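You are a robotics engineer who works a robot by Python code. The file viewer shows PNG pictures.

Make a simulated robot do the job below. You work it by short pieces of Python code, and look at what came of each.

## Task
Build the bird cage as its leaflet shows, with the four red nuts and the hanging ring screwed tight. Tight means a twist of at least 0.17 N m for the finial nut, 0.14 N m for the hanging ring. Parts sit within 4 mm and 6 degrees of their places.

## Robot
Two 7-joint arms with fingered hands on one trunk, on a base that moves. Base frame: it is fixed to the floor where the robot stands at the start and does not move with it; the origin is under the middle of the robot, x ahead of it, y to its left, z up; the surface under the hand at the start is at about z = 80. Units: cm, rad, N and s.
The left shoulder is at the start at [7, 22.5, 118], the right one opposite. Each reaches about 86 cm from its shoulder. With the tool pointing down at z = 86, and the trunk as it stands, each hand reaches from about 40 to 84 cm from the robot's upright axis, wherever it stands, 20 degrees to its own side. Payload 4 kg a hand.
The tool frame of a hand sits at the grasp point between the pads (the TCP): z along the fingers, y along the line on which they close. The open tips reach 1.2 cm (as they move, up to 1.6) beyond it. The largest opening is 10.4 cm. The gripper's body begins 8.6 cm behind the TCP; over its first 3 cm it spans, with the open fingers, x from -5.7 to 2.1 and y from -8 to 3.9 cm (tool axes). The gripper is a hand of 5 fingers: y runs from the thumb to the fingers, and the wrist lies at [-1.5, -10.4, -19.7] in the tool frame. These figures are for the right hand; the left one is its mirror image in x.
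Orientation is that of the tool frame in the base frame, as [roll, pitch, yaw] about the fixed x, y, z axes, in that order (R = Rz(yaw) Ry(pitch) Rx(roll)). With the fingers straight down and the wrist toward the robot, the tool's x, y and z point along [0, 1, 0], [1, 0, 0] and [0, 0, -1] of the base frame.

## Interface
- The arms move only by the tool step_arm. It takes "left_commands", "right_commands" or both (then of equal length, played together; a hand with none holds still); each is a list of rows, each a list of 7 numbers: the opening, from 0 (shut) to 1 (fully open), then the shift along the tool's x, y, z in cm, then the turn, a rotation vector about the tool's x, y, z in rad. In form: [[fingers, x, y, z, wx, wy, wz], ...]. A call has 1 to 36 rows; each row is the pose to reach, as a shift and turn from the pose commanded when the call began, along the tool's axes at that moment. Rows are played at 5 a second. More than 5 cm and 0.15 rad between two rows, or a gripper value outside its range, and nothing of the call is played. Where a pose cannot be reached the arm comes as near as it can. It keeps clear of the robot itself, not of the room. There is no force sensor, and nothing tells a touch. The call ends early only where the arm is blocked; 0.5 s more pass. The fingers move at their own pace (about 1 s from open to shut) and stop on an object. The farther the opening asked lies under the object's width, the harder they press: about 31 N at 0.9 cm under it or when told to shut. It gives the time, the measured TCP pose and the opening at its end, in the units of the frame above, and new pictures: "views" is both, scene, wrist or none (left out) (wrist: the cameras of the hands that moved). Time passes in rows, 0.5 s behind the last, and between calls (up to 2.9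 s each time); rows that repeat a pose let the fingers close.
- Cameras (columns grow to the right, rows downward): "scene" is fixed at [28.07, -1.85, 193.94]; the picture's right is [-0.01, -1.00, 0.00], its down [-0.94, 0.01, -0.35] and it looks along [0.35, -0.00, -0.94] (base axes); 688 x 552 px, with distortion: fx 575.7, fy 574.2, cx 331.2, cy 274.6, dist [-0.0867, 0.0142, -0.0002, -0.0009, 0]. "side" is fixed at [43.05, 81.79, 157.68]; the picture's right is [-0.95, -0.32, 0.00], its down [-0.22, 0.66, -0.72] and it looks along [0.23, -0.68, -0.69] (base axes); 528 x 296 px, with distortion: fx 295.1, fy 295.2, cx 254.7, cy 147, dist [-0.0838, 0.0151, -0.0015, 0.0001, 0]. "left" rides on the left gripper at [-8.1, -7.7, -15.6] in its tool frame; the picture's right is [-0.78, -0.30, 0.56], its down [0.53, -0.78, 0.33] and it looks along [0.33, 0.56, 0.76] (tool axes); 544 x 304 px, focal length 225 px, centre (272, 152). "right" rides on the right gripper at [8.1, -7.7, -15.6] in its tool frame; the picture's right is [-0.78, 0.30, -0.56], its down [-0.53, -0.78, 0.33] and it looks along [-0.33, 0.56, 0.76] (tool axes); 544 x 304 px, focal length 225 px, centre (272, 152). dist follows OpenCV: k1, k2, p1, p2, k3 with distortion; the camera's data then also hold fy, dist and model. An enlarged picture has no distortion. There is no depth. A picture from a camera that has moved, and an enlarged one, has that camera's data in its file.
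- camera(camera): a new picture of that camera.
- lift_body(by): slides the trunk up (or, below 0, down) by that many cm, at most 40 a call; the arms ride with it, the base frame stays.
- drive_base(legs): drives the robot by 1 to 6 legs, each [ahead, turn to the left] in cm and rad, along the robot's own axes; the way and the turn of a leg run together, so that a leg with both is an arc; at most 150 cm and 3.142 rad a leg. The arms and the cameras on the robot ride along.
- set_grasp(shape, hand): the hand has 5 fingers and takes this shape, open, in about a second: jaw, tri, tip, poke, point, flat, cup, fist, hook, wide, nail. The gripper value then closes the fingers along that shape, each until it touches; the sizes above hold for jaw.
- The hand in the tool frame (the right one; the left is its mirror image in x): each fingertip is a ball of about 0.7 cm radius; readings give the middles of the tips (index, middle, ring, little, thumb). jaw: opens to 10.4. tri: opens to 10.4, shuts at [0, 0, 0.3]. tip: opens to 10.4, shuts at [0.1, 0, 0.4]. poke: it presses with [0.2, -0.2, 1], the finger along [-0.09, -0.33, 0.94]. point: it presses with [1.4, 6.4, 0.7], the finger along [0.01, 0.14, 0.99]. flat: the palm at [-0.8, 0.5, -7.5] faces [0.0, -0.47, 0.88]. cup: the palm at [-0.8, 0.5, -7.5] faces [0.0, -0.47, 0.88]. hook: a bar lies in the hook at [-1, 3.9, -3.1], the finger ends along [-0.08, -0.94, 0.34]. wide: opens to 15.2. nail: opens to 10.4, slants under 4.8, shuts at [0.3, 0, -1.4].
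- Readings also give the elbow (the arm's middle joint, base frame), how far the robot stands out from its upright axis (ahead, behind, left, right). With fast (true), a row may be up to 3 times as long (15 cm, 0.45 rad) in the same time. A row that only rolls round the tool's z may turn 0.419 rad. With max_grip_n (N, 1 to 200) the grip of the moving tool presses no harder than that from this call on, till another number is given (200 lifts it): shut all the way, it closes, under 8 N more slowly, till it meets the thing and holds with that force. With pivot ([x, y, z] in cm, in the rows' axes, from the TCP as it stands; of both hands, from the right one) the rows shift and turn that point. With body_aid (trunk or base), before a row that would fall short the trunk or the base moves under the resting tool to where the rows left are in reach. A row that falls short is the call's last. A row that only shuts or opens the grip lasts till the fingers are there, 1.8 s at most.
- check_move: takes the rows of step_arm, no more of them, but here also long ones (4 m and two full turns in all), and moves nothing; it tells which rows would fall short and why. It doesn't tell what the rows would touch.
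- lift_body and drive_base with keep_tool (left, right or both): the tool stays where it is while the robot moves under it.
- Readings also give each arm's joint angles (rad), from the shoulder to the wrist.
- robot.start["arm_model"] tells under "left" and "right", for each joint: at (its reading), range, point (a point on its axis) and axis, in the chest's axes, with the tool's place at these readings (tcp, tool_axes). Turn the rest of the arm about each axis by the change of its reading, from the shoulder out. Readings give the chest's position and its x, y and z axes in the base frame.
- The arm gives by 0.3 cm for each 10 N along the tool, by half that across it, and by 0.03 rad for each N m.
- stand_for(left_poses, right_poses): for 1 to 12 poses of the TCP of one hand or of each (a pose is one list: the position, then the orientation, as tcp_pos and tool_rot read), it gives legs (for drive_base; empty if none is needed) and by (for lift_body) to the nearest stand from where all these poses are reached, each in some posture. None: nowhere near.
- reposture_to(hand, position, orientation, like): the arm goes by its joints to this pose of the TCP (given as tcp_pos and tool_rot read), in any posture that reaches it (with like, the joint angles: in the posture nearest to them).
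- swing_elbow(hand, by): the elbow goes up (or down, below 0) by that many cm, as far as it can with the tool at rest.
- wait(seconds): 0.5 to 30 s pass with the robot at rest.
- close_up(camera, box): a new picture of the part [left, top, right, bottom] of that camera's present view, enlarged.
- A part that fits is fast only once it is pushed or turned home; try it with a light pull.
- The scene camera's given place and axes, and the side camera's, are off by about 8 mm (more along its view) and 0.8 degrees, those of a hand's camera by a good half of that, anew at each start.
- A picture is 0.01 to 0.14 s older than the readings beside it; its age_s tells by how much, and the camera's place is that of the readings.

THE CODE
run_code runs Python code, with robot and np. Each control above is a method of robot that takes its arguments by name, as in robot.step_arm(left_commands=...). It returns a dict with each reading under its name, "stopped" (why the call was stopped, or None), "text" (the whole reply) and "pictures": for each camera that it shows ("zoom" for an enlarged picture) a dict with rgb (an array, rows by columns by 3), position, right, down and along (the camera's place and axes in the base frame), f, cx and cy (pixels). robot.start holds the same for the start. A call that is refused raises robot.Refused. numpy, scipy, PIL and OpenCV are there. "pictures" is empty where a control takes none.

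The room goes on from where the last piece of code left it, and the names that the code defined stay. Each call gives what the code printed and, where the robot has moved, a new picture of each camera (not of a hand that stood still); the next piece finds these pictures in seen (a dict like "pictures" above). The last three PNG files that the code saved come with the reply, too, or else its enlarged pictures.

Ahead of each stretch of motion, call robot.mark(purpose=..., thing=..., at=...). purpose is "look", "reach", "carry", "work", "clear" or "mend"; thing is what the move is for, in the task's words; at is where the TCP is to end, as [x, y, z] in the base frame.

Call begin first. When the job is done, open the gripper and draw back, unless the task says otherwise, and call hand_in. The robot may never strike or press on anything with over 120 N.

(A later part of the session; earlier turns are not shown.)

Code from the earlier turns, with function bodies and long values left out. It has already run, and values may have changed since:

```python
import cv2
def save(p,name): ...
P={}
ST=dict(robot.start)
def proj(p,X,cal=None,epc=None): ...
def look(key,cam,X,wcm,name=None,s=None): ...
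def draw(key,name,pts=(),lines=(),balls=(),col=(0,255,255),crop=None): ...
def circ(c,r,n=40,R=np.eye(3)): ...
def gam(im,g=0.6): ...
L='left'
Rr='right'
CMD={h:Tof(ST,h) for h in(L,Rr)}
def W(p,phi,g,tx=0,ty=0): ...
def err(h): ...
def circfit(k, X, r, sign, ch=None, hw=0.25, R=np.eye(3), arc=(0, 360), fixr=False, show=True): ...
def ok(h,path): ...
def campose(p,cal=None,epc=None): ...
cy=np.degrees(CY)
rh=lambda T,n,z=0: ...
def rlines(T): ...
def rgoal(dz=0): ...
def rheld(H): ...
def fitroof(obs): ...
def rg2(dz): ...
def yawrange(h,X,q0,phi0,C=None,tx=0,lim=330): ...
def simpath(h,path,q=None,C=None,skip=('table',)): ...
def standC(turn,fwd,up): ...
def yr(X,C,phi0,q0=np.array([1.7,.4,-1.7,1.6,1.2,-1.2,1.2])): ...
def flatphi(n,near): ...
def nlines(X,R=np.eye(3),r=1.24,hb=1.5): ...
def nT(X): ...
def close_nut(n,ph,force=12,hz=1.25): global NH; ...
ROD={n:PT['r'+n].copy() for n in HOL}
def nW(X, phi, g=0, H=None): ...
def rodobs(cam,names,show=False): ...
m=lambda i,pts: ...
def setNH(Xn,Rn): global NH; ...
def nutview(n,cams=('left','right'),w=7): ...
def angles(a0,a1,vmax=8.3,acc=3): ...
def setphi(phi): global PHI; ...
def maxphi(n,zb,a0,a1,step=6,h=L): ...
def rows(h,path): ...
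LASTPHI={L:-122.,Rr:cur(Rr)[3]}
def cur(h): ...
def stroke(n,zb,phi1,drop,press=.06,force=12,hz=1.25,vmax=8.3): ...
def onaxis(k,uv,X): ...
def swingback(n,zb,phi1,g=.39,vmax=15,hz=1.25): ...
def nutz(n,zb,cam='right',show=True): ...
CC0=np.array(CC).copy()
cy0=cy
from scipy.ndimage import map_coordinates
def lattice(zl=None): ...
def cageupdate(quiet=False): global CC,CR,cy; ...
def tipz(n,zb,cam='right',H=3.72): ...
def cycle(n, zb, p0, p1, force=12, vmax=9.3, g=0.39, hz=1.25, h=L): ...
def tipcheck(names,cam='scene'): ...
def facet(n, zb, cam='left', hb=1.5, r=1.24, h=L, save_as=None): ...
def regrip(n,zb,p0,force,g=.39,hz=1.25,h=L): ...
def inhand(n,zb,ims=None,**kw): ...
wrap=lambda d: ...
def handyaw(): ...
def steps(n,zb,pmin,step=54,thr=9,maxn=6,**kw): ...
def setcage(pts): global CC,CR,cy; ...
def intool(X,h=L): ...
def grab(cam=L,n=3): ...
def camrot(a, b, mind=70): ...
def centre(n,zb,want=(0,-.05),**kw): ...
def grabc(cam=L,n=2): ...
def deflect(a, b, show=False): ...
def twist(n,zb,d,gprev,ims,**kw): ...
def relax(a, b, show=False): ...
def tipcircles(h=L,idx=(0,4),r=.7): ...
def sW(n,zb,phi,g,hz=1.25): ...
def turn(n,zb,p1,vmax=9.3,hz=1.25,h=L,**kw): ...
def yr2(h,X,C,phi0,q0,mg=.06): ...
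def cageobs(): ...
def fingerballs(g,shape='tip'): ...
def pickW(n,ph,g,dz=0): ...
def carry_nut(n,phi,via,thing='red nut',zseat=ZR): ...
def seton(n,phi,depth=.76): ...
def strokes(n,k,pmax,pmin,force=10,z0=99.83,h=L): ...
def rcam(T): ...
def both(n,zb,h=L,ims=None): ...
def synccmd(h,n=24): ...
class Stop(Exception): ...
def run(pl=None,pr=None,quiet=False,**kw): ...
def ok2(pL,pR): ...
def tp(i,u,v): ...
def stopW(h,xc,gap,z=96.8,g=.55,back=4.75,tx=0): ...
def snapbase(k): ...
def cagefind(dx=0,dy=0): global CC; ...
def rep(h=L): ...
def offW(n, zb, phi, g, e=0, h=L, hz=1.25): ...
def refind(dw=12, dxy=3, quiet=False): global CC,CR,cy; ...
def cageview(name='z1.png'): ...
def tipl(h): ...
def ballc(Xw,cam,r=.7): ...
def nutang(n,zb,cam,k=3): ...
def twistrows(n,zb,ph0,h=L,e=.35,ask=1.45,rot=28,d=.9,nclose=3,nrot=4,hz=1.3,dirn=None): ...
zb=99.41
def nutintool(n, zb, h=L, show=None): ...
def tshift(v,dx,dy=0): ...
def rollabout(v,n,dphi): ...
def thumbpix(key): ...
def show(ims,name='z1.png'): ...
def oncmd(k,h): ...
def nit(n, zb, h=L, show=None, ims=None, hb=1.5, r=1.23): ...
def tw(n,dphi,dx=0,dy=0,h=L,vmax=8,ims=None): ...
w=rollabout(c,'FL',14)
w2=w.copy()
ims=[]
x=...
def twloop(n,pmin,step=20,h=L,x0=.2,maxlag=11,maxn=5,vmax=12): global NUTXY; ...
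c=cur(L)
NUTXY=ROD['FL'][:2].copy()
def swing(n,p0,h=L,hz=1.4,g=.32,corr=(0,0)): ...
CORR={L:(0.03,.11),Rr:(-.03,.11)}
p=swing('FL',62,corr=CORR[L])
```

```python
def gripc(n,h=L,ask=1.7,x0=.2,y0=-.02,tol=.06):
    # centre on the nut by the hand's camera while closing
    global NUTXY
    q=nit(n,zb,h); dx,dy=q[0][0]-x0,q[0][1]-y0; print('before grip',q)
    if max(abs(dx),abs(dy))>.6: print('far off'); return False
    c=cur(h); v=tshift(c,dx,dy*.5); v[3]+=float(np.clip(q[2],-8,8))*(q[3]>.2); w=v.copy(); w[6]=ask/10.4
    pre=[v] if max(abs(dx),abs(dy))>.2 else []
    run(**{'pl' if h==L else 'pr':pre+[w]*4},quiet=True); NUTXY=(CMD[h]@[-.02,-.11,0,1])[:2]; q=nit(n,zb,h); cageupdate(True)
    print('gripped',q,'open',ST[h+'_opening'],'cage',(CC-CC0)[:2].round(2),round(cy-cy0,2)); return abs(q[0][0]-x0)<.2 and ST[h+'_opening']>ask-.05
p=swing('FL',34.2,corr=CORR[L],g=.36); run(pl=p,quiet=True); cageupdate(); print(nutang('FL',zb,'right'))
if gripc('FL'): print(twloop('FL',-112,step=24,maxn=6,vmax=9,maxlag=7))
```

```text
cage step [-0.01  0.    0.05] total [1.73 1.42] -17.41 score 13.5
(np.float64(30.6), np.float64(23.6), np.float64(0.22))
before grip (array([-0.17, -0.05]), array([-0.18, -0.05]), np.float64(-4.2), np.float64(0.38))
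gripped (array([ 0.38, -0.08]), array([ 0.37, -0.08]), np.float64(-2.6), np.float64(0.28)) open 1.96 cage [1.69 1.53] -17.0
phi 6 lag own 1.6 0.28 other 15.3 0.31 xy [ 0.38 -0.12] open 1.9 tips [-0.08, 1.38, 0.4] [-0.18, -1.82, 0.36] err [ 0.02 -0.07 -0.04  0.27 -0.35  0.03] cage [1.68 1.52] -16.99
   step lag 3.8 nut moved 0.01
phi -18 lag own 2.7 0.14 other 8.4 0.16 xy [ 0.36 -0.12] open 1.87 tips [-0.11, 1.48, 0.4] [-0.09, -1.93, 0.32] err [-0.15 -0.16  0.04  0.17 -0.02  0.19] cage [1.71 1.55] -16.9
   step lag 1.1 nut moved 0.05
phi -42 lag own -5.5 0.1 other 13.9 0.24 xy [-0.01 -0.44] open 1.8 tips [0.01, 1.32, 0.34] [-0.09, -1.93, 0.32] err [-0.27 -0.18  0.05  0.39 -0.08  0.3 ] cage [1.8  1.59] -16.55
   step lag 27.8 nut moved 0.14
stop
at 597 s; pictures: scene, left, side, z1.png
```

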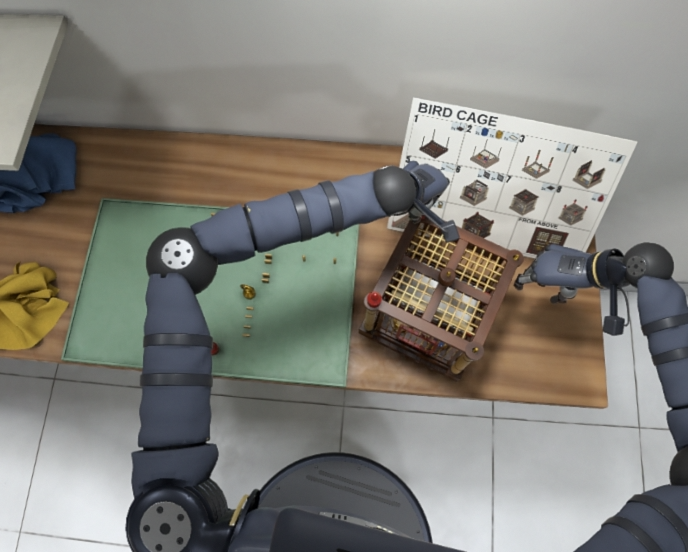

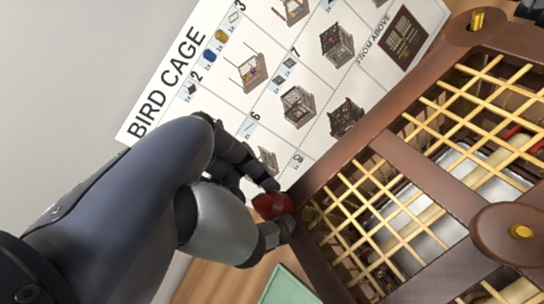

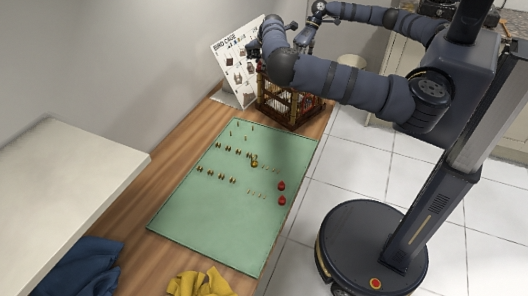

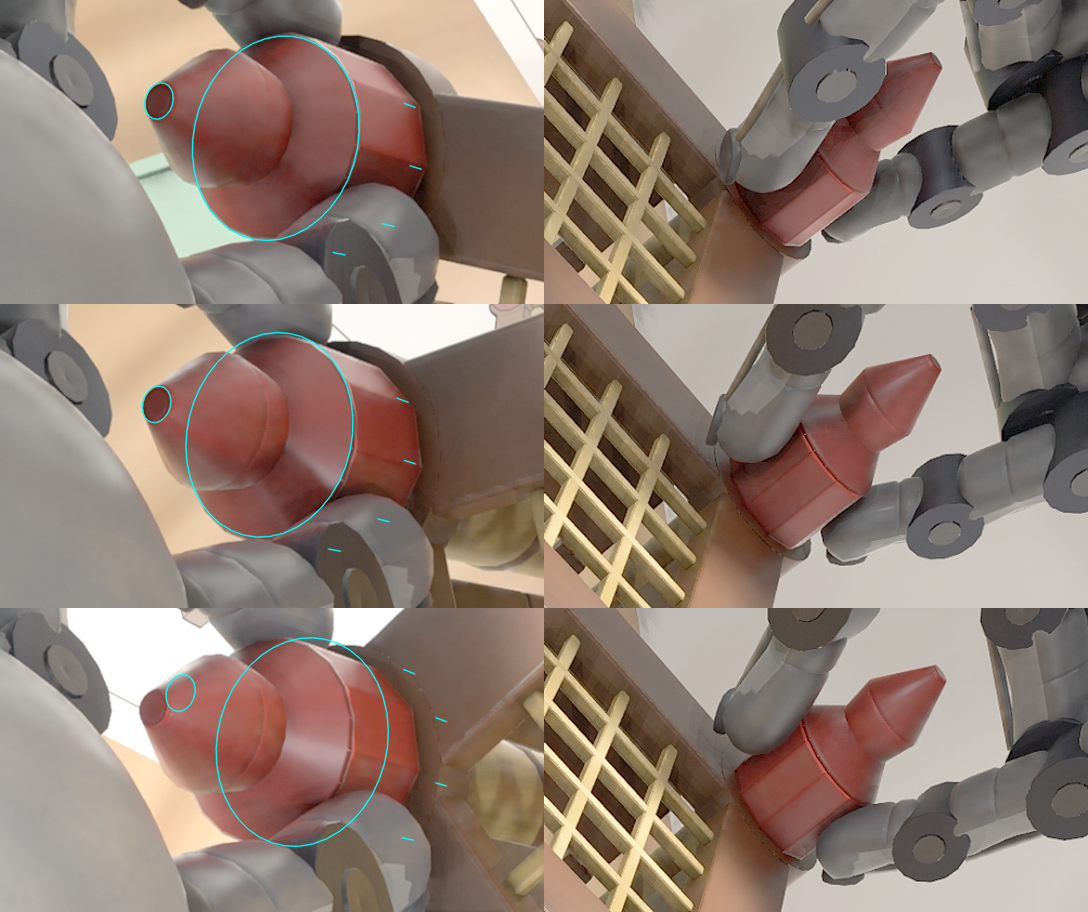

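```python
def ringscore(p,G,Xc,r,arc,dr=.05):
    q=np.radians(np.arange(arc[0],arc[1],4.)); D=np.c_[np.cos(q),np.sin(q),0*q]
    f=lambda rr:(lambda uv:map_coordinates(G,[uv[...,1],uv[...,0]],order=1,mode='nearest'))(proj(p,Xc[:,None]+D[None]*rr)-.5)
    return np.minimum(np.abs(f(r+dr)-f(r-dr))+np.abs(f(r+dr)+f(r-dr)-2*f(r)),.25).mean(1)
def nit(n,zb,h=L,show=None,ims=None,hb=1.5,r=1.23):
    X=np.array([*ROD[n][:2],zb]); look('nt',h,X+[0,0,1.5],5.4,s=1); p=oncmd('nt',h); o=campose(p)[1]; a0=np.degrees(np.arctan2(*(o-X)[[1,0]]))
    G=cv2.GaussianBlur(np.log(p['rgb'].astype('f4').sum(2)+30),(0,0),1.2); g=np.arange(-.8,.81,.04); C=np.c_[np.stack(np.meshgrid(g,g),-1).reshape(-1,2),np.zeros(len(g)**2)]+X
    sc=ringscore(p,G,C+[0,0,hb],r-.015,(a0-75,a0+75))+ringscore(p,G,C+[0,0,3.72],.2,(0,360))+.7*ringscore(p,G,C+[0,0,0],r-.015,(a0-50,a0+40)); Xc=C[sc.argmax()]+[0,0,hb]
    Xc,_,_=circfit('nt',Xc,r,0,hw=.1,arc=(a0-70,a0+70),fixr=True,show=False)
    Xt,_,_=circfit('nt',Xc+[0,0,2.22],.2,0,hw=.1,fixr=True,show=False)
    Xb=Xc-[0,0,hb]; A=np.arange(a0-62,a0+62,.5); hs=np.linspace(.12*hb,.88*hb,30); rr=1.24
    Pw=Xb+np.stack([np.outer(np.ones(30),np.cos(np.radians(A)))*rr,np.outer(np.ones(30),np.sin(np.radians(A)))*rr,np.outer(hs,np.ones(len(A)))],-1)
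    uv=(proj(p,Pw)-.5).astype('f4'); im=cv2.remap(p['rgb'],uv[...,0],uv[...,1],cv2.INTER_LINEAR).astype('f4')
    g=np.log(im.sum(2)+30); okm=cv2.erode(((im[...,0]-im[...,2])/(im.sum(2)+20)>.07).astype('f4'),np.ones((3,13),np.uint8))
    d=np.abs(np.gradient(cv2.GaussianBlur(g,(7,1),1.2),axis=1)); prof=np.minimum((d*okm).sum(0)/np.maximum(okm.sum(0),6),.03); w=okm.sum(0)>5
    z=((prof-prof[w].mean())*w*np.exp(10j*np.radians(A))).sum()/max((prof*w).sum(),1e-9); ang=np.degrees(np.angle(z))/10%36
    if show or ims is not None:
        p['rgb']=gam(p['rgb'],.55); ln=[circ(Xc,r,40),circ(Xt,.2,20)]+[[Xb+[1.26*np.cos(np.radians(a)),1.26*np.sin(np.radians(a)),hh] for hh in(0,.3)] for a in ang+36*np.arange(10) if abs((a-a0+180)%360-180)<70]
        im=draw('nt',None,lines=ln)
        if show: save(im,show)
        else: ims.append(im)
    Ti=np.linalg.inv(CMD[h]); return (Ti@[*Xc,1])[:2].round(2),(Ti@[*Xt,1])[:2].round(2),round(float(wrap(ang-18-cur(h)[3])),1),round(float(abs(z)),2)
ims=[]; print('gripped',nit('FL',zb,ims=ims)); G1=grabc(L); a1=nutang('FL',zb,'right'); o=cur(L).copy(); o[6]=.32
run(pl=[o],quiet=True); G2=grabc(L); print('free',nit('FL',zb,ims=ims),a1,nutang('FL',zb,'right'),'give',relax(G2,G1),err(L).round(2)); cageupdate(); show(ims)
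print('model',(np.linalg.inv(CMD[L])@[*ROD['FL'][:2],100.3,1]).round(2))
```

```text
gripped (array([ 0.42, -0.13]), array([ 0.42, -0.23]), 11.7, 0.05)
free (array([ 0.07, -0.26]), array([ 0.06, -0.28]), 7.6, 0.12) (np.float64(17.8), np.float64(9.8), np.float64(0.24)) (np.float64(14.8), np.float64(6.8), np.float64(0.43)) give (array([ 0.141,  0.045, -0.033]), array([-0.175, -0.158,  0.003])) [-0.03  0.   -0.07  0.31  0.    0.3 ]
cage step [0.01 0.   0.01] total [1.81 1.6 ] -16.55 score 23.4
model [ 0.06 -0.56  0.51  1.  ]
at 598 s; pictures: scene, left, side, z1.png
```

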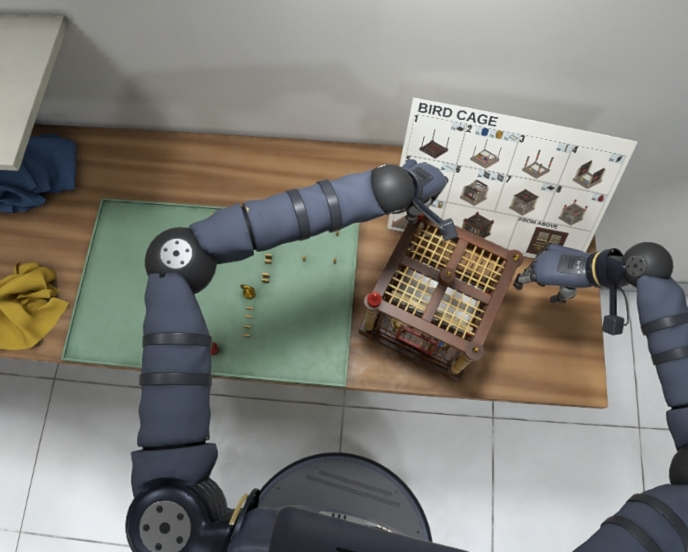

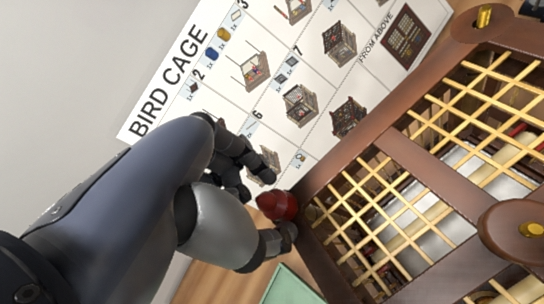

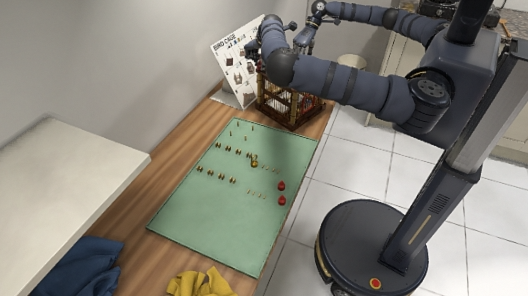

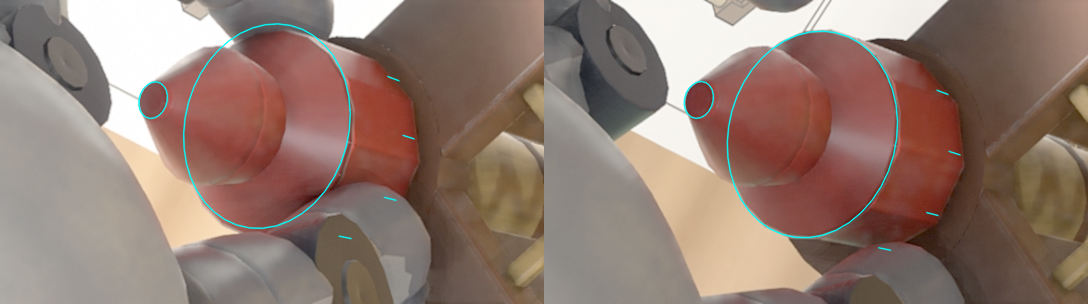

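```python
def gripc(n,h=L,ask=1.7,force=13,x0=.12,y0=.02,dphi=None):
    global NUTXY
    q=nit(n,zb,h); dx,dy=q[0][0]-x0,q[0][1]-y0; print('before grip',q)
    if max(abs(dx),abs(dy))>.7: print('far off'); return False
    c=cur(h); v=tshift(c,dx*.8,dy*.8); v[3]+=float(np.clip(q[2],-8,8))*(q[3]>.1) if dphi is None else dphi; w=v.copy(); w[6]=ask/10.4
    pre=[v] if max(abs(dx),abs(dy))>.2 else []
    run(**{'pl' if h==L else 'pr':pre+[w]*4},quiet=True,max_grip_n=force); NUTXY=(CMD[h]@[-.05*(1 if h==L else -1),-.11,0,1])[:2]; q=nit(n,zb,h); cageupdate(True)
    print('gripped',q,'open',ST[h+'_opening'],ST[h+'_fingertips'][0],ST[h+'_fingertips'][4],'cage',(CC-CC0)[:2].round(2),round(cy-cy0,2)); return abs(q[0][0]-x0)<.22 and ST[h+'_opening']>ask-.05
def twloop(n,pmin,step=20,h=L,x0=.12,maxlag=11,maxn=5,vmax=12,gain=.4):
    global NUTXY
    ims=[]; q=nit(n,zb,h); prev=q[2]; x=q[0]; res='range'
    for k in range(maxn):
        if cur(h)[3]-step<pmin: break
        dx=float(np.clip((x[0]-x0)*gain,-.1,.1)); c0=ROD[n].copy()
        s,so,x=tw(n,-step,dx=dx if abs(dx)>.03 else 0,h=h,vmax=vmax,ims=ims); NUTXY=(CMD[h]@[-.05*(1 if h==L else -1),-.11,0,1])[:2]
        lag=(s-prev+8)%36-8; prev=s; mv=np.linalg.norm(ROD[n]-c0); print('   step lag %.1f'%lag,'nut moved %.2f'%mv)
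        if lag>maxlag or mv>.1 or abs(x[0]-x0)>.28: res='stop'; break
    if ims: show(ims[-6:])
    return res
if gripc('FL'): print(twloop('FL',-112,step=24,maxn=3,vmax=8.3,maxlag=9))
```

```text
before grip (array([ 0.07, -0.26]), array([ 0.06, -0.28]), 8.0, 0.12)
gripped (array([ 0.14, -0.04]), array([ 0.13, -0.13]), 4.4, 0.04) open 2.17 [0.02, 1.63, 0.36] [-0.03, -1.77, 0.27] cage [1.81 1.6 ] -16.54
phi -58 lag own 13.2 0.03 other -10.7 0.34 xy [ 0.14 -0.05] open 2.16 tips [-0.11, 1.64, 0.32] [-0.03, -1.77, 0.27] err [ 0.01  0.05  0.1   0.36 -0.18 -0.09] cage [1.81 1.6 ] -16.55
   step lag 9.1 nut moved 0.00
stop
at 602 s; pictures: scene, left, side, z1.png
```

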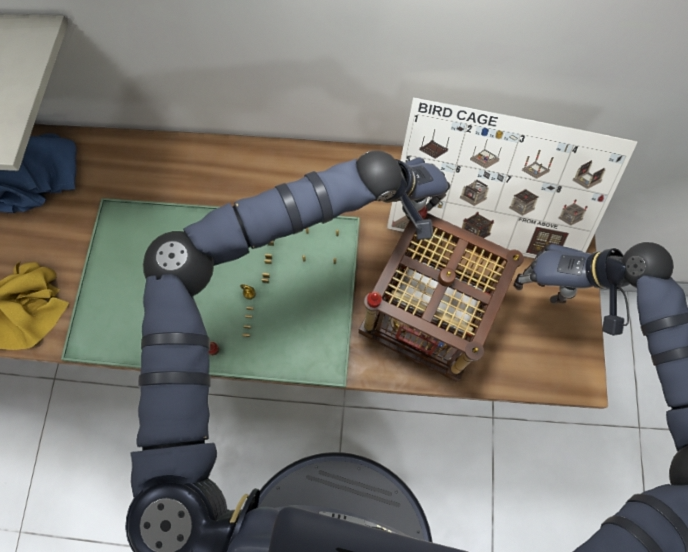

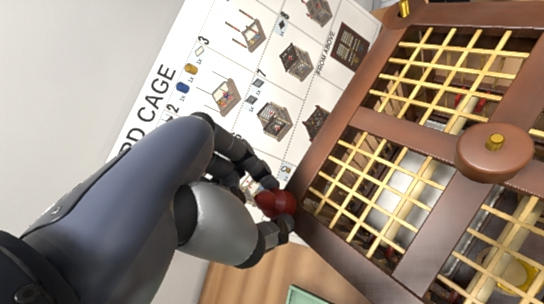

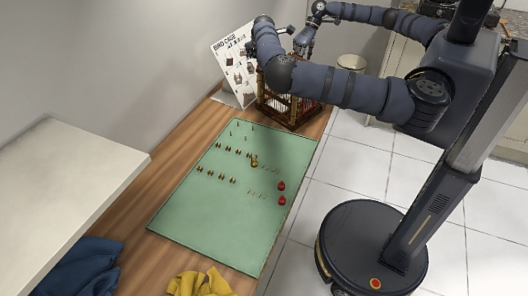

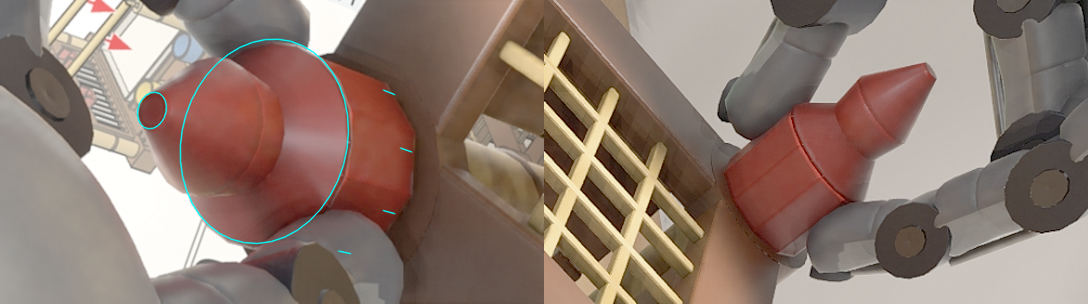

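```python
STRIPS=[]
def nang(n,zb,cam,ims=None,k=3,tag=''):
    # ridge angle from a side view: centre from the bulb's outline, ridges as thin dark lines and shade steps
    X=np.array([*ROD[n][:2],zb]); acc=0
    for i in range(k): look('na',cam,X+[0,0,1.7],4.6,s=1); acc=acc+P['na']['rgb'].astype('f4')
    p=P['na']; im=acc/k; o=campose(p)[1]; a0=np.arctan2(*(o-X)[[1,0]]); u=np.array([np.cos(a0),np.sin(a0),0]); s=np.array([-u[1],u[0],0])
    red=cv2.GaussianBlur((im[...,0]-im[...,1])/(im.sum(2)+20),(0,0),1.0); samp=lambda I,Pw:(lambda uv:map_coordinates(I,[uv[...,1],uv[...,0]],order=1,mode='nearest'))(proj(p,Pw)-.5)
    S=np.arange(-1.6,1.6,.01); cs=[]
    for hh in np.arange(2.3,3.5,.08):
        pr=samp(red,X+S[:,None]*s+[0,0,hh]); m_=pr>.5*np.percentile(pr,90)+.01; i=np.where(m_)[0]
        if len(i)>25 and i[-1]-i[0]<len(i)+4 and i[0]>0 and i[-1]<len(S)-1: cs.append(((S[i[0]]+S[i[-1]])/2,hh,(S[i[-1]]-S[i[0]])/2))
    cs=np.array(cs); s0=np.median(cs[:,0]) if len(cs) else 0; Xc=X+s0*s
    best=max(np.arange(-.4,.41,.02),key=lambda d:ringscore(p,np.log(cv2.GaussianBlur(im.sum(2),(0,0),1)+30),(Xc+d*u+[0,0,1.5])[None],1.215,(np.degrees(a0)-60,np.degrees(a0)+60),.08)[0]); Xc=Xc+best*u
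    A=np.arange(-66,66,.5); hs=np.linspace(1.38,.12,64); q=a0+np.radians(A); Pw=Xc+np.stack([np.outer(np.ones(64),np.cos(q))*1.255,np.outer(np.ones(64),np.sin(q))*1.255,np.outer(hs,np.ones(len(A)))],-1)
    st=np.stack([samp(im[...,c],Pw) for c in range(3)],-1); okm=cv2.erode((((st[...,0]-st[...,1])/(st.sum(2)+20))>.1).astype('f4'),np.ones((3,15),np.uint8))
    g=np.log(st[...,1]+st[...,2]+st[...,0]*.5+20); gp=(g*okm).sum(0)/np.maximum(okm.sum(0),1); w=okm.sum(0)>12
    d1=np.gradient(cv2.GaussianBlur(g,(0,0),2.0,sigmaY=.1),axis=1); d2=np.gradient(d1,axis=1); e=np.hypot(((d1*okm).sum(0)/np.maximum(okm.sum(0),1)),3*np.maximum((d2*okm).sum(0)/np.maximum(okm.sum(0),1),0)); e=np.minimum(e,.015)*w
    ph=np.arange(0,36,.25); sc=[(e*np.exp(-(wrap(np.degrees(q)-a)/2.5)**2)).sum()/max((w*np.exp(-(wrap(np.degrees(q)-a)/2.5)**2)).sum(),4) for a in ph]; ang=ph[int(np.argmax(sc))]
    v=gam(np.clip(st,0,255).astype(np.uint8),.5); v=cv2.resize(v,(1056,96),interpolation=cv2.INTER_CUBIC); v=np.clip((v.astype('f4')-v.mean((0,1)))*2+128,0,255).astype(np.uint8)
    for a in ang+36*np.arange(-10,10):
        x=int((a-np.degrees(a0)+66)*8)
        if 0<=x<1056: v[-14:,max(x-1,0):x+2]=(0,255,255)
    cv2.putText(v,'%s %.1f'%(tag,ang),(4,16),0,.55,(255,255,0),1); STRIPS.append(v)
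    return ang,round((ang-cy)%36,1),round(max(sc)/(np.mean(sc)+1e-9),1),round(s0,2)
print(nang('FL',zb,'right'),nang('FL',zb,'right')); save(np.vstack(STRIPS[-8:]),'z1.png')
```

```text
(np.float64(25.75), np.float64(17.8), np.float64(2.2), np.float64(0.14)) (np.float64(25.75), np.float64(17.8), np.float64(2.2), np.float64(0.14))
at 602 s; pictures: z1.png
```

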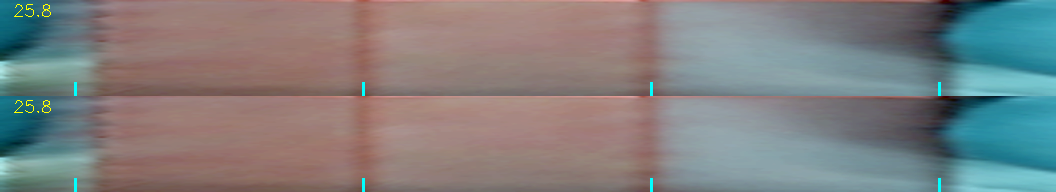

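```python
def tw(n,dphi,dx=0,dy=0,h=L,vmax=8,ims=None,**kw):
    o=Rr if h==L else L; c=cur(h); A=angles(0,dphi,vmax,1.5)
    p=[tshift(rollabout(c,n,a),dx*a/dphi,dy*a/dphi) for a in A]
    if not ok(h,p): raise Stop('out of reach')
    run(**{'pl' if h==L else 'pr':p},quiet=True,**kw); cageupdate(True); x=nit(n,zb,h,ims=ims); a=nang(n,zb,o,tag='phi %.0f'%cur(h)[3],k=2); so=round(float(wrap(a[0]-18-cur(h)[3])),1)
    print('phi %.0f'%cur(h)[3],'lag own',x[2],x[3],'other',so,a[2],'on cage',a[1],'xy',x[0],'open',ST[h+'_opening'],'tips',ST[h+'_fingertips'][0],ST[h+'_fingertips'][4],'err',err(h).round(2),'cage',(CC-CC0)[:2].round(2),round(cy-cy0,2))
    if ims is not None: look('q',o,[*ROD[n][:2],100.6],7,s=1); ims+=[gam(P['q']['rgb'],.5)]
    return x[2],so,x[0]
def twloop(n,pmin,step=20,h=L,x0=.12,maxlag=11,maxn=5,vmax=12,gain=.4,own=False):
    global NUTXY
    ims=[]; q=nit(n,zb,h); x=q[0]; res='range'; prev=q[2] if own else wrap(nang(n,zb,Rr if h==L else L,k=2)[0]-18-cur(h)[3])
    for k in range(maxn):
        if cur(h)[3]-step<pmin: break
        dx=float(np.clip((x[0]-x0)*gain,-.1,.1)); c0=ROD[n].copy()
        s,so,x=tw(n,-step,dx=dx if abs(dx)>.03 else 0,h=h,vmax=vmax,ims=ims); NUTXY=(CMD[h]@[-.05*(1 if h==L else -1),-.11,0,1])[:2]
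        s=s if own else so; lag=(s-prev+5)%36-5; prev=s; mv=np.linalg.norm(ROD[n]-c0); print('   step lag %.1f'%lag,'nut moved %.2f'%mv)
        if lag>maxlag or mv>.1 or abs(x[0]-x0)>.28: res='stop'; break
    if ims: show(ims[-4:]); save(np.vstack(STRIPS[-6:]),'z2.png')
    return res
print(twloop('FL',-112,step=24,maxn=2,vmax=8.3,maxlag=9))
```

```text
phi -82 lag own 15.3 0.03 other -5.0 2.3 on cage 31.1 xy [ 0.15 -0.09] open 2.06 tips [0.07, 1.64, 0.43] [-0.06, -1.89, 0.3] err [-0.04  0.01  0.13  0.12 -0.21  0.02] cage [1.81 1.6 ] -16.55
   step lag 1.2 nut moved 0.00
phi -106 lag own -15.2 0.28 other -0.8 2.0 on cage 11.3 xy [ 0.1  -0.07] open 2.15 tips [-0.09, 1.42, 0.41] [-0.15, -1.84, 0.27] err [ 0.02  0.02  0.09 -0.01 -0.17  0.24] cage [1.81 1.59] -16.56
   step lag 4.2 nut moved 0.00
range
at 605 s; pictures: scene, left, side, z1.png, z2.png
```

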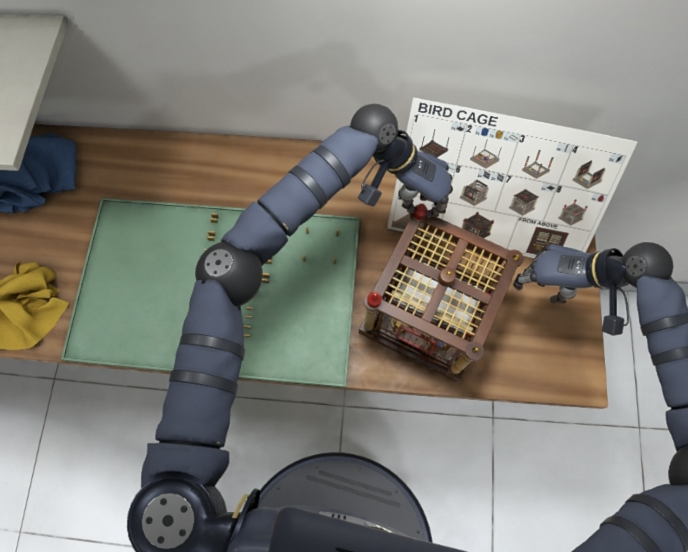

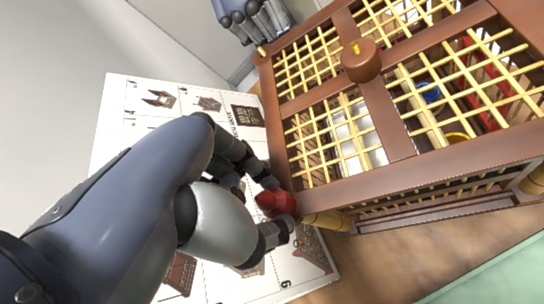

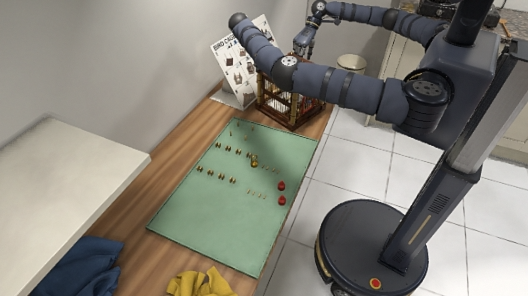

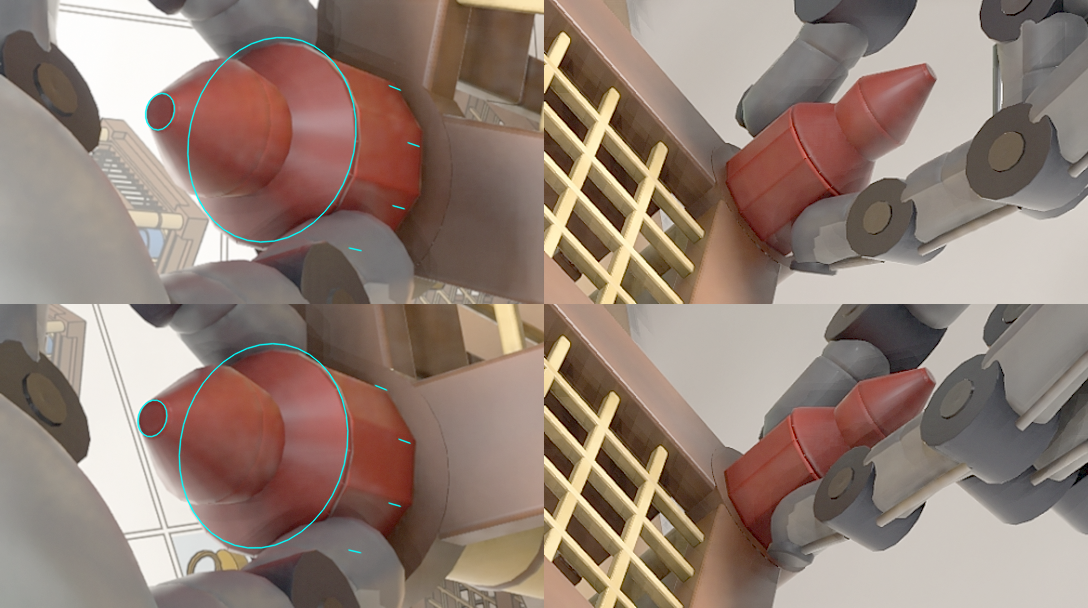

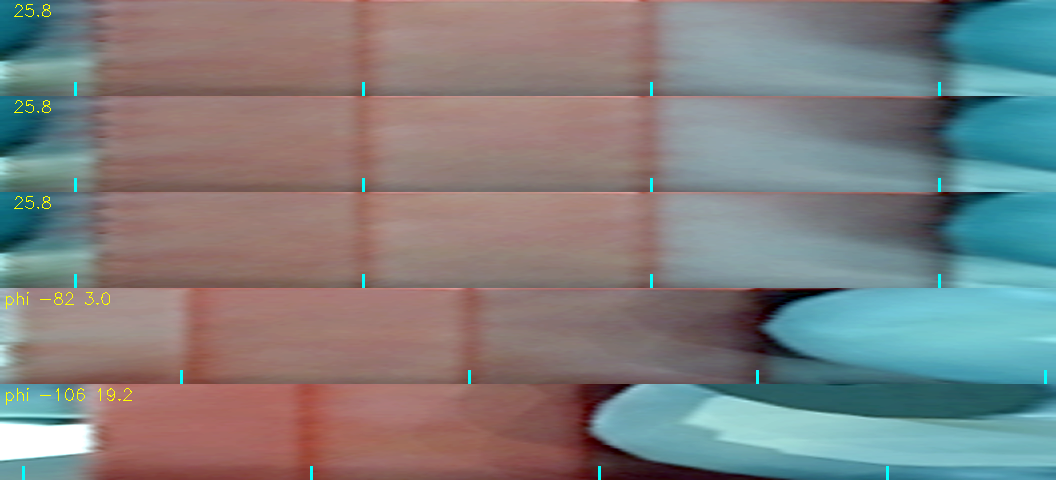

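```python
def avglook(k,cam,X,w,n=4):
    acc=0
    for i in range(n): look(k,cam,X,w,s=1); acc=acc+P[k]['rgb'].astype('f4')
    P[k]['rgb']=(acc/n).astype(np.uint8); return P[k]
def sidev(n,cam,zc=99.7,w=2.0,hh=1.0,ppc=260):
    X=np.array([*ROD[n][:2],zc]); p=avglook('sv',cam,X,4.4); o=campose(p)[1]; d=(X-o)/np.linalg.norm(X-o); s=np.cross(d,[0,0,1]); s/=np.linalg.norm(s); u=np.cross(s,d)
    a,b=np.meshgrid(np.arange(-w,w,1/ppc),np.arange(hh*.6,-hh*1.4,-1/ppc)); uv=(proj(p,X+a[...,None]*s+b[...,None]*u)-.5).astype('f4')
    print(n,cam,'elev %.1f'%np.degrees(np.arcsin(-d[2])),'dist %.1f'%np.linalg.norm(X-o)); return gam(cv2.remap(p['rgb'],uv[...,0],uv[...,1],cv2.INTER_CUBIC),.5)
save(sidev('FL','right'),'z1.png'); save(sidev('NL','left'),'z2.png'); save(sidev('NL','side'),'z3.png')
```

```text
FL right elev 17.3 dist 37.1
NL left elev 56.1 dist 19.3
NL side elev 32.4 dist 109.5
at 605 s; pictures: z1.png, z2.png, z3.png
```

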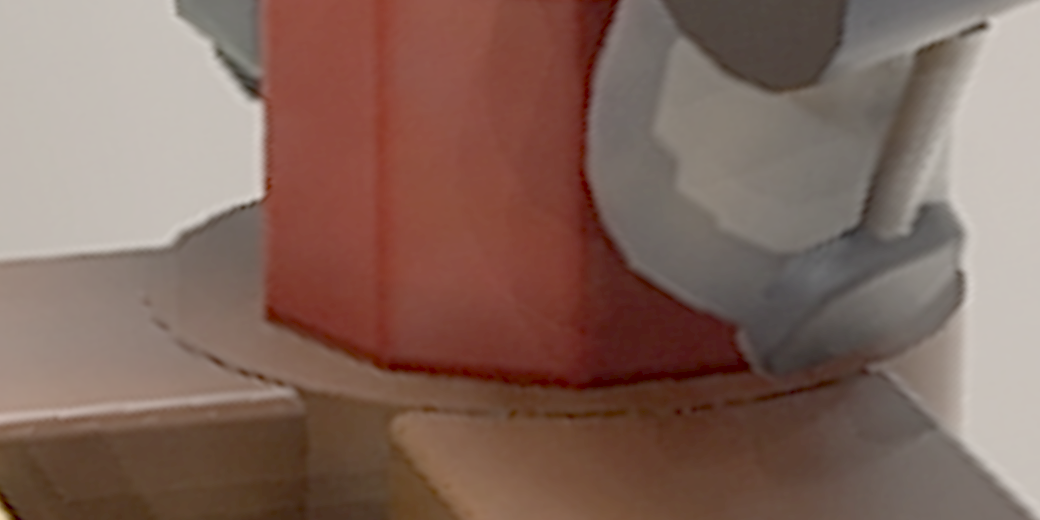

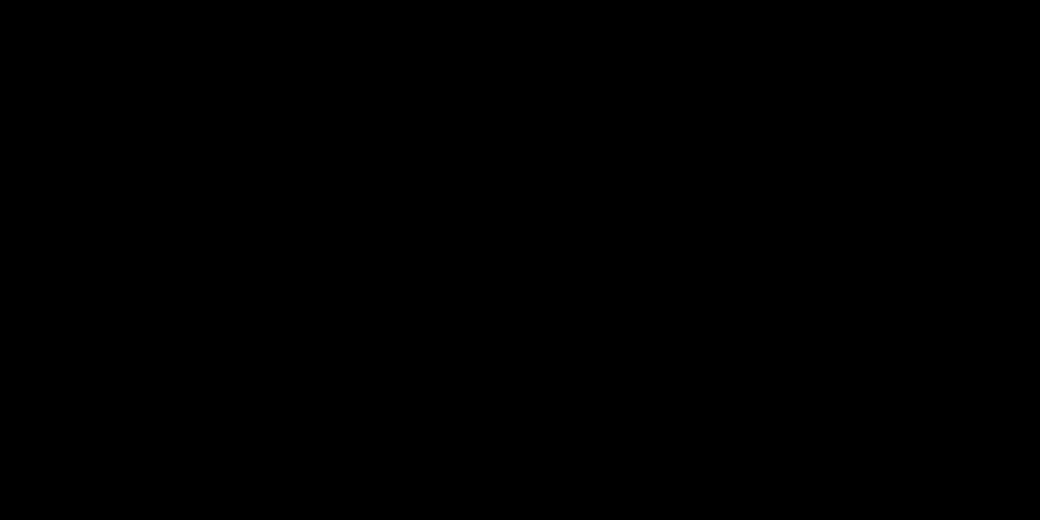

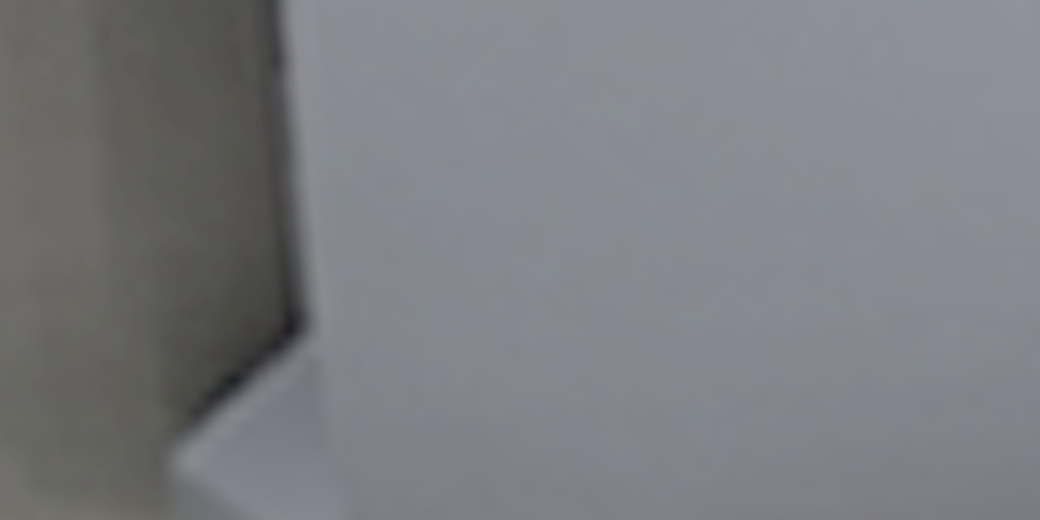

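```python
def swing(n,p0,h=L,hz=1.4,g=.36,XY=None):
    XY=NUTXY if XY is None else XY
    c=cur(h); o=c.copy(); o[6]=g; A=angles(c[3],p0,16,2.5)
    v=lambda a:tshift(W([*XY,zb+hz],a,g),.05*(1 if h==L else -1),.11)
    return np.array([o]+([v(c[3])] if np.abs(v(c[3])-o)[[0,1,2,4,5]].max()>.01 else [])+[v(a) for a in A])
zb=99.38
fl=19.2-18+36*np.round((10-(19.2-18))/36); p=swing('FL',fl,hz=1.43); print(fl)
if ok(L,p):
    run(pl=p,quiet=True); cageupdate(); print(nang('FL',zb,'right'))
    if gripc('FL',dphi=0): print(twloop('FL',-112,step=22,maxn=5,vmax=8.3,maxlag=8))
```

```text
1.1999999999999993
cage step [-0.01  0.    0.04] total [1.8 1.6] -16.52 score 16.7
(np.float64(11.5), np.float64(3.5), np.float64(2.3), np.float64(0.22))
before grip (array([ 0.17, -0.07]), array([ 0.18, -0.07]), -9.8, 0.31)
gripped (array([0.1 , 0.04]), array([0.11, 0.03]), -7.5, 0.11) open 1.99 [0.04, 1.63, 0.3] [-0.04, -1.72, 0.32] cage [1.8 1.6] -16.52
phi -21 lag own -2.2 0.24 other -5.2 1.8 on cage 20.1 xy [0.05 0.05] open 1.94 tips [-0.13, 1.57, 0.39] [-0.04, -1.72, 0.32] err [ 0.04  0.07  0.    0.05 -0.18  0.07] cage [1.81 1.59] -16.55
   step lag 2.5 nut moved 0.01
phi -43 lag own -1.5 0.1 other -3.4 2.1 on cage 35.9 xy [0.08 0.07] open 1.94 tips [-0.13, 1.57, 0.39] [-0.04, -1.72, 0.32] err [ 0.04  0.05  0.01  0.36 -0.46  0.24] cage [1.82 1.57] -16.67
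   step lag 1.8 nut moved 0.06
phi -65 lag own 0.6 0.22 other -1.4 2.1 on cage 16.0 xy [0.11 0.07] open 1.94 tips [0.05, 1.64, 0.42] [-0.04, -1.72, 0.32] err [ 0.1   0.11 -0.04  0.2  -0.22 -0.28] cage [1.81 1.57] -16.69
   step lag 2.0 nut moved 0.01
phi -87 lag own 3.4 0.12 other 1.8 1.9 on cage 33.3 xy [0.12 0.06] open 1.94 tips [0.05, 1.64, 0.42] [-0.04, -1.72, 0.32] err [ 0.18  0.01 -0.08 -0.04  0.17 -0.05] cage [1.81 1.55] -16.79
   step lag 3.2 nut moved 0.05
phi -109 lag own 6.3 0.13 other 14.1 1.9 on cage 23.6 xy [ 0.13 -0.07] open 1.95 tips [0.05, 1.64, 0.42] [-0.12, -1.71, 0.22] err [ 0.23  0.02 -0.07 -0.05  0.14  0.06] cage [1.8  1.54] -16.81
   step lag 12.3 nut moved 0.01
stop
at 617 s; pictures: scene, side, z1.png, z2.png
```

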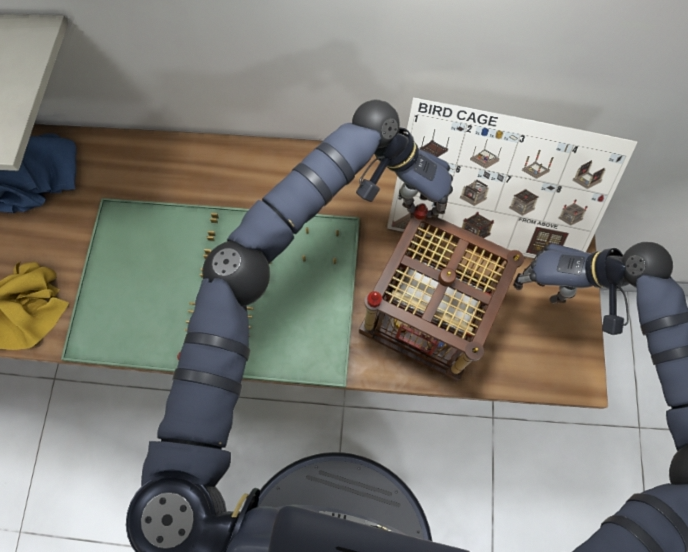

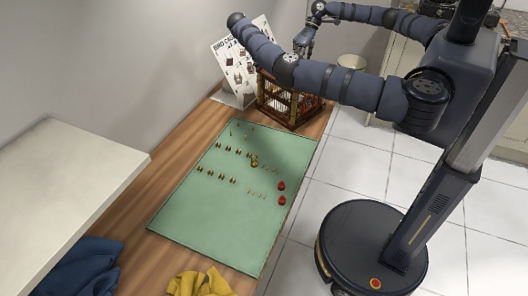

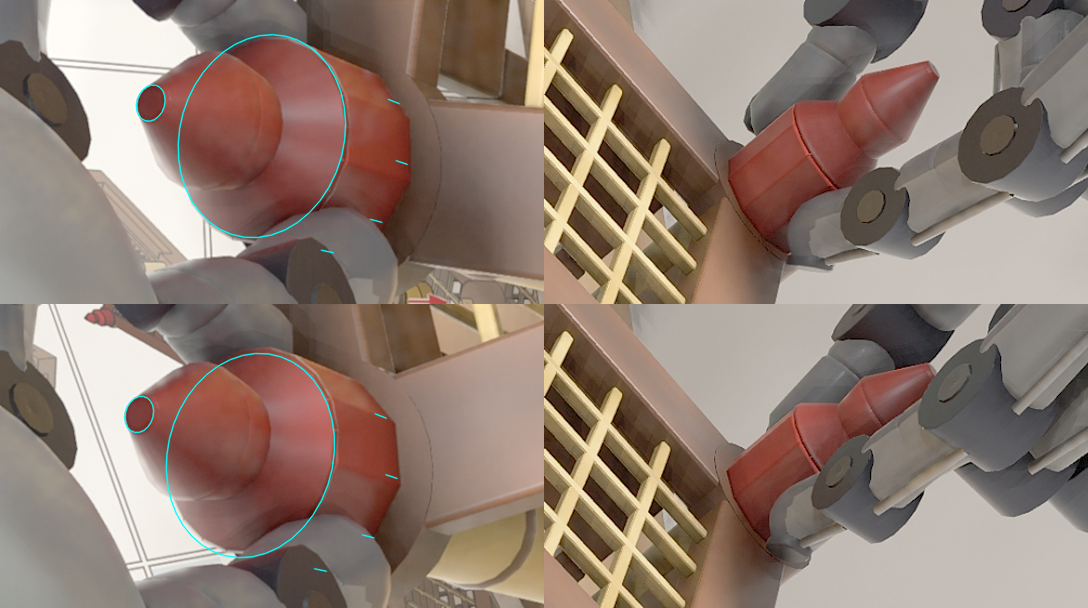

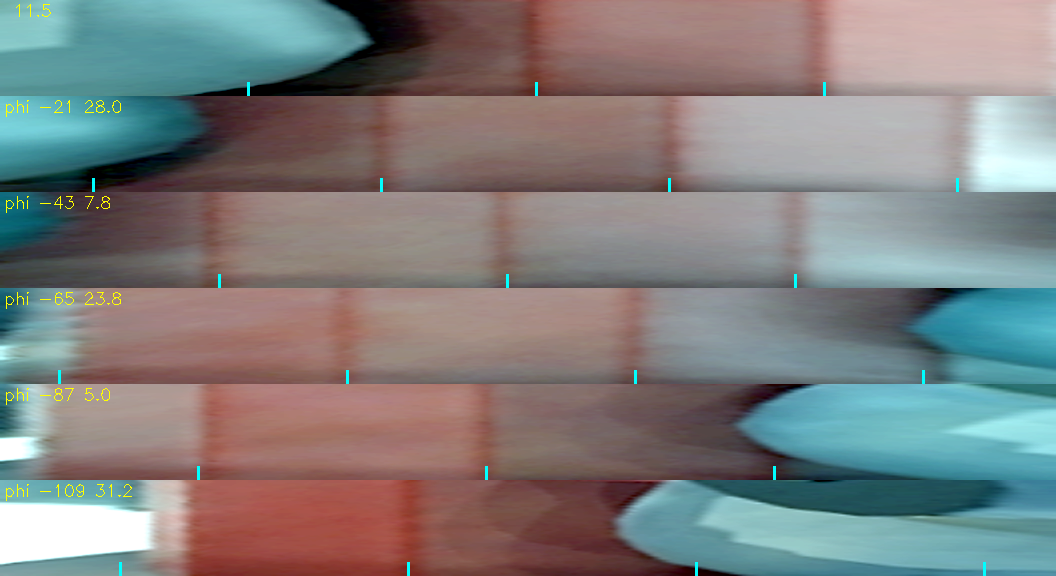

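```python
save(sidev('FL','right'),'z1.png')
```

```text
FL right elev 17.5 dist 37.1
at 617 s; pictures: z1.png
```

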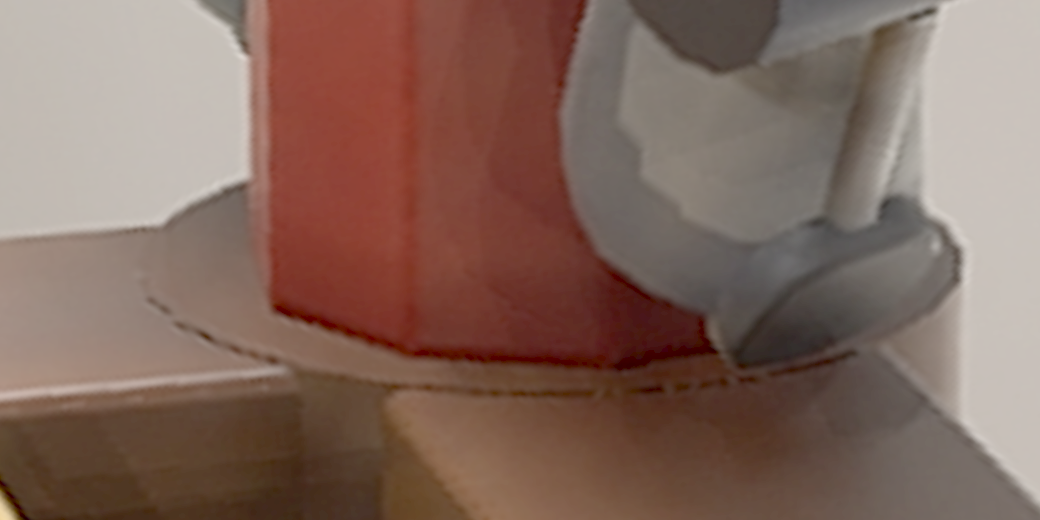

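```python
p=swing('FL',12,hz=1.43)
if ok(L,p):
    run(pl=p,quiet=True); cageupdate(); print(nang('FL',zb,'right'))
    if gripc('FL',dphi=0): print(twloop('FL',-100,step=22,maxn=5,vmax=8.3,maxlag=7))
save(sidev('FL','right'),'z3.png')
```

```text
cage step [-0.01  0.    0.05] total [1.8  1.54] -16.76 score 16.4
(np.float64(18.75), np.float64(11.0), np.float64(2.3), np.float64(0.1))
before grip (array([-0.06, -0.09]), array([-0.1, -0.1]), -14.1, 0.37)
gripped (array([0.09, 0.12]), array([0.08, 0.06]), -17.4, 0.22) open 2.36 [0.01, 1.78, 0.32] [0.05, -1.7, 0.23] cage [1.79 1.55] -16.76
phi -10 lag own 7.0 0.38 other 10.0 2.1 on cage 10.3 xy [0.11 0.09] open 2.2 tips [-0.02, 1.71, 0.37] [-0.07, -1.69, 0.2] err [ 0.03  0.06 -0.11  0.47 -0.29  0.04] cage [1.79 1.54] -16.78
   step lag 28.5 nut moved 0.01
stop
FL right elev 17.3 dist 37.1
at 623 s; pictures: scene, left, side, z1.png, z2.png, z3.png
```

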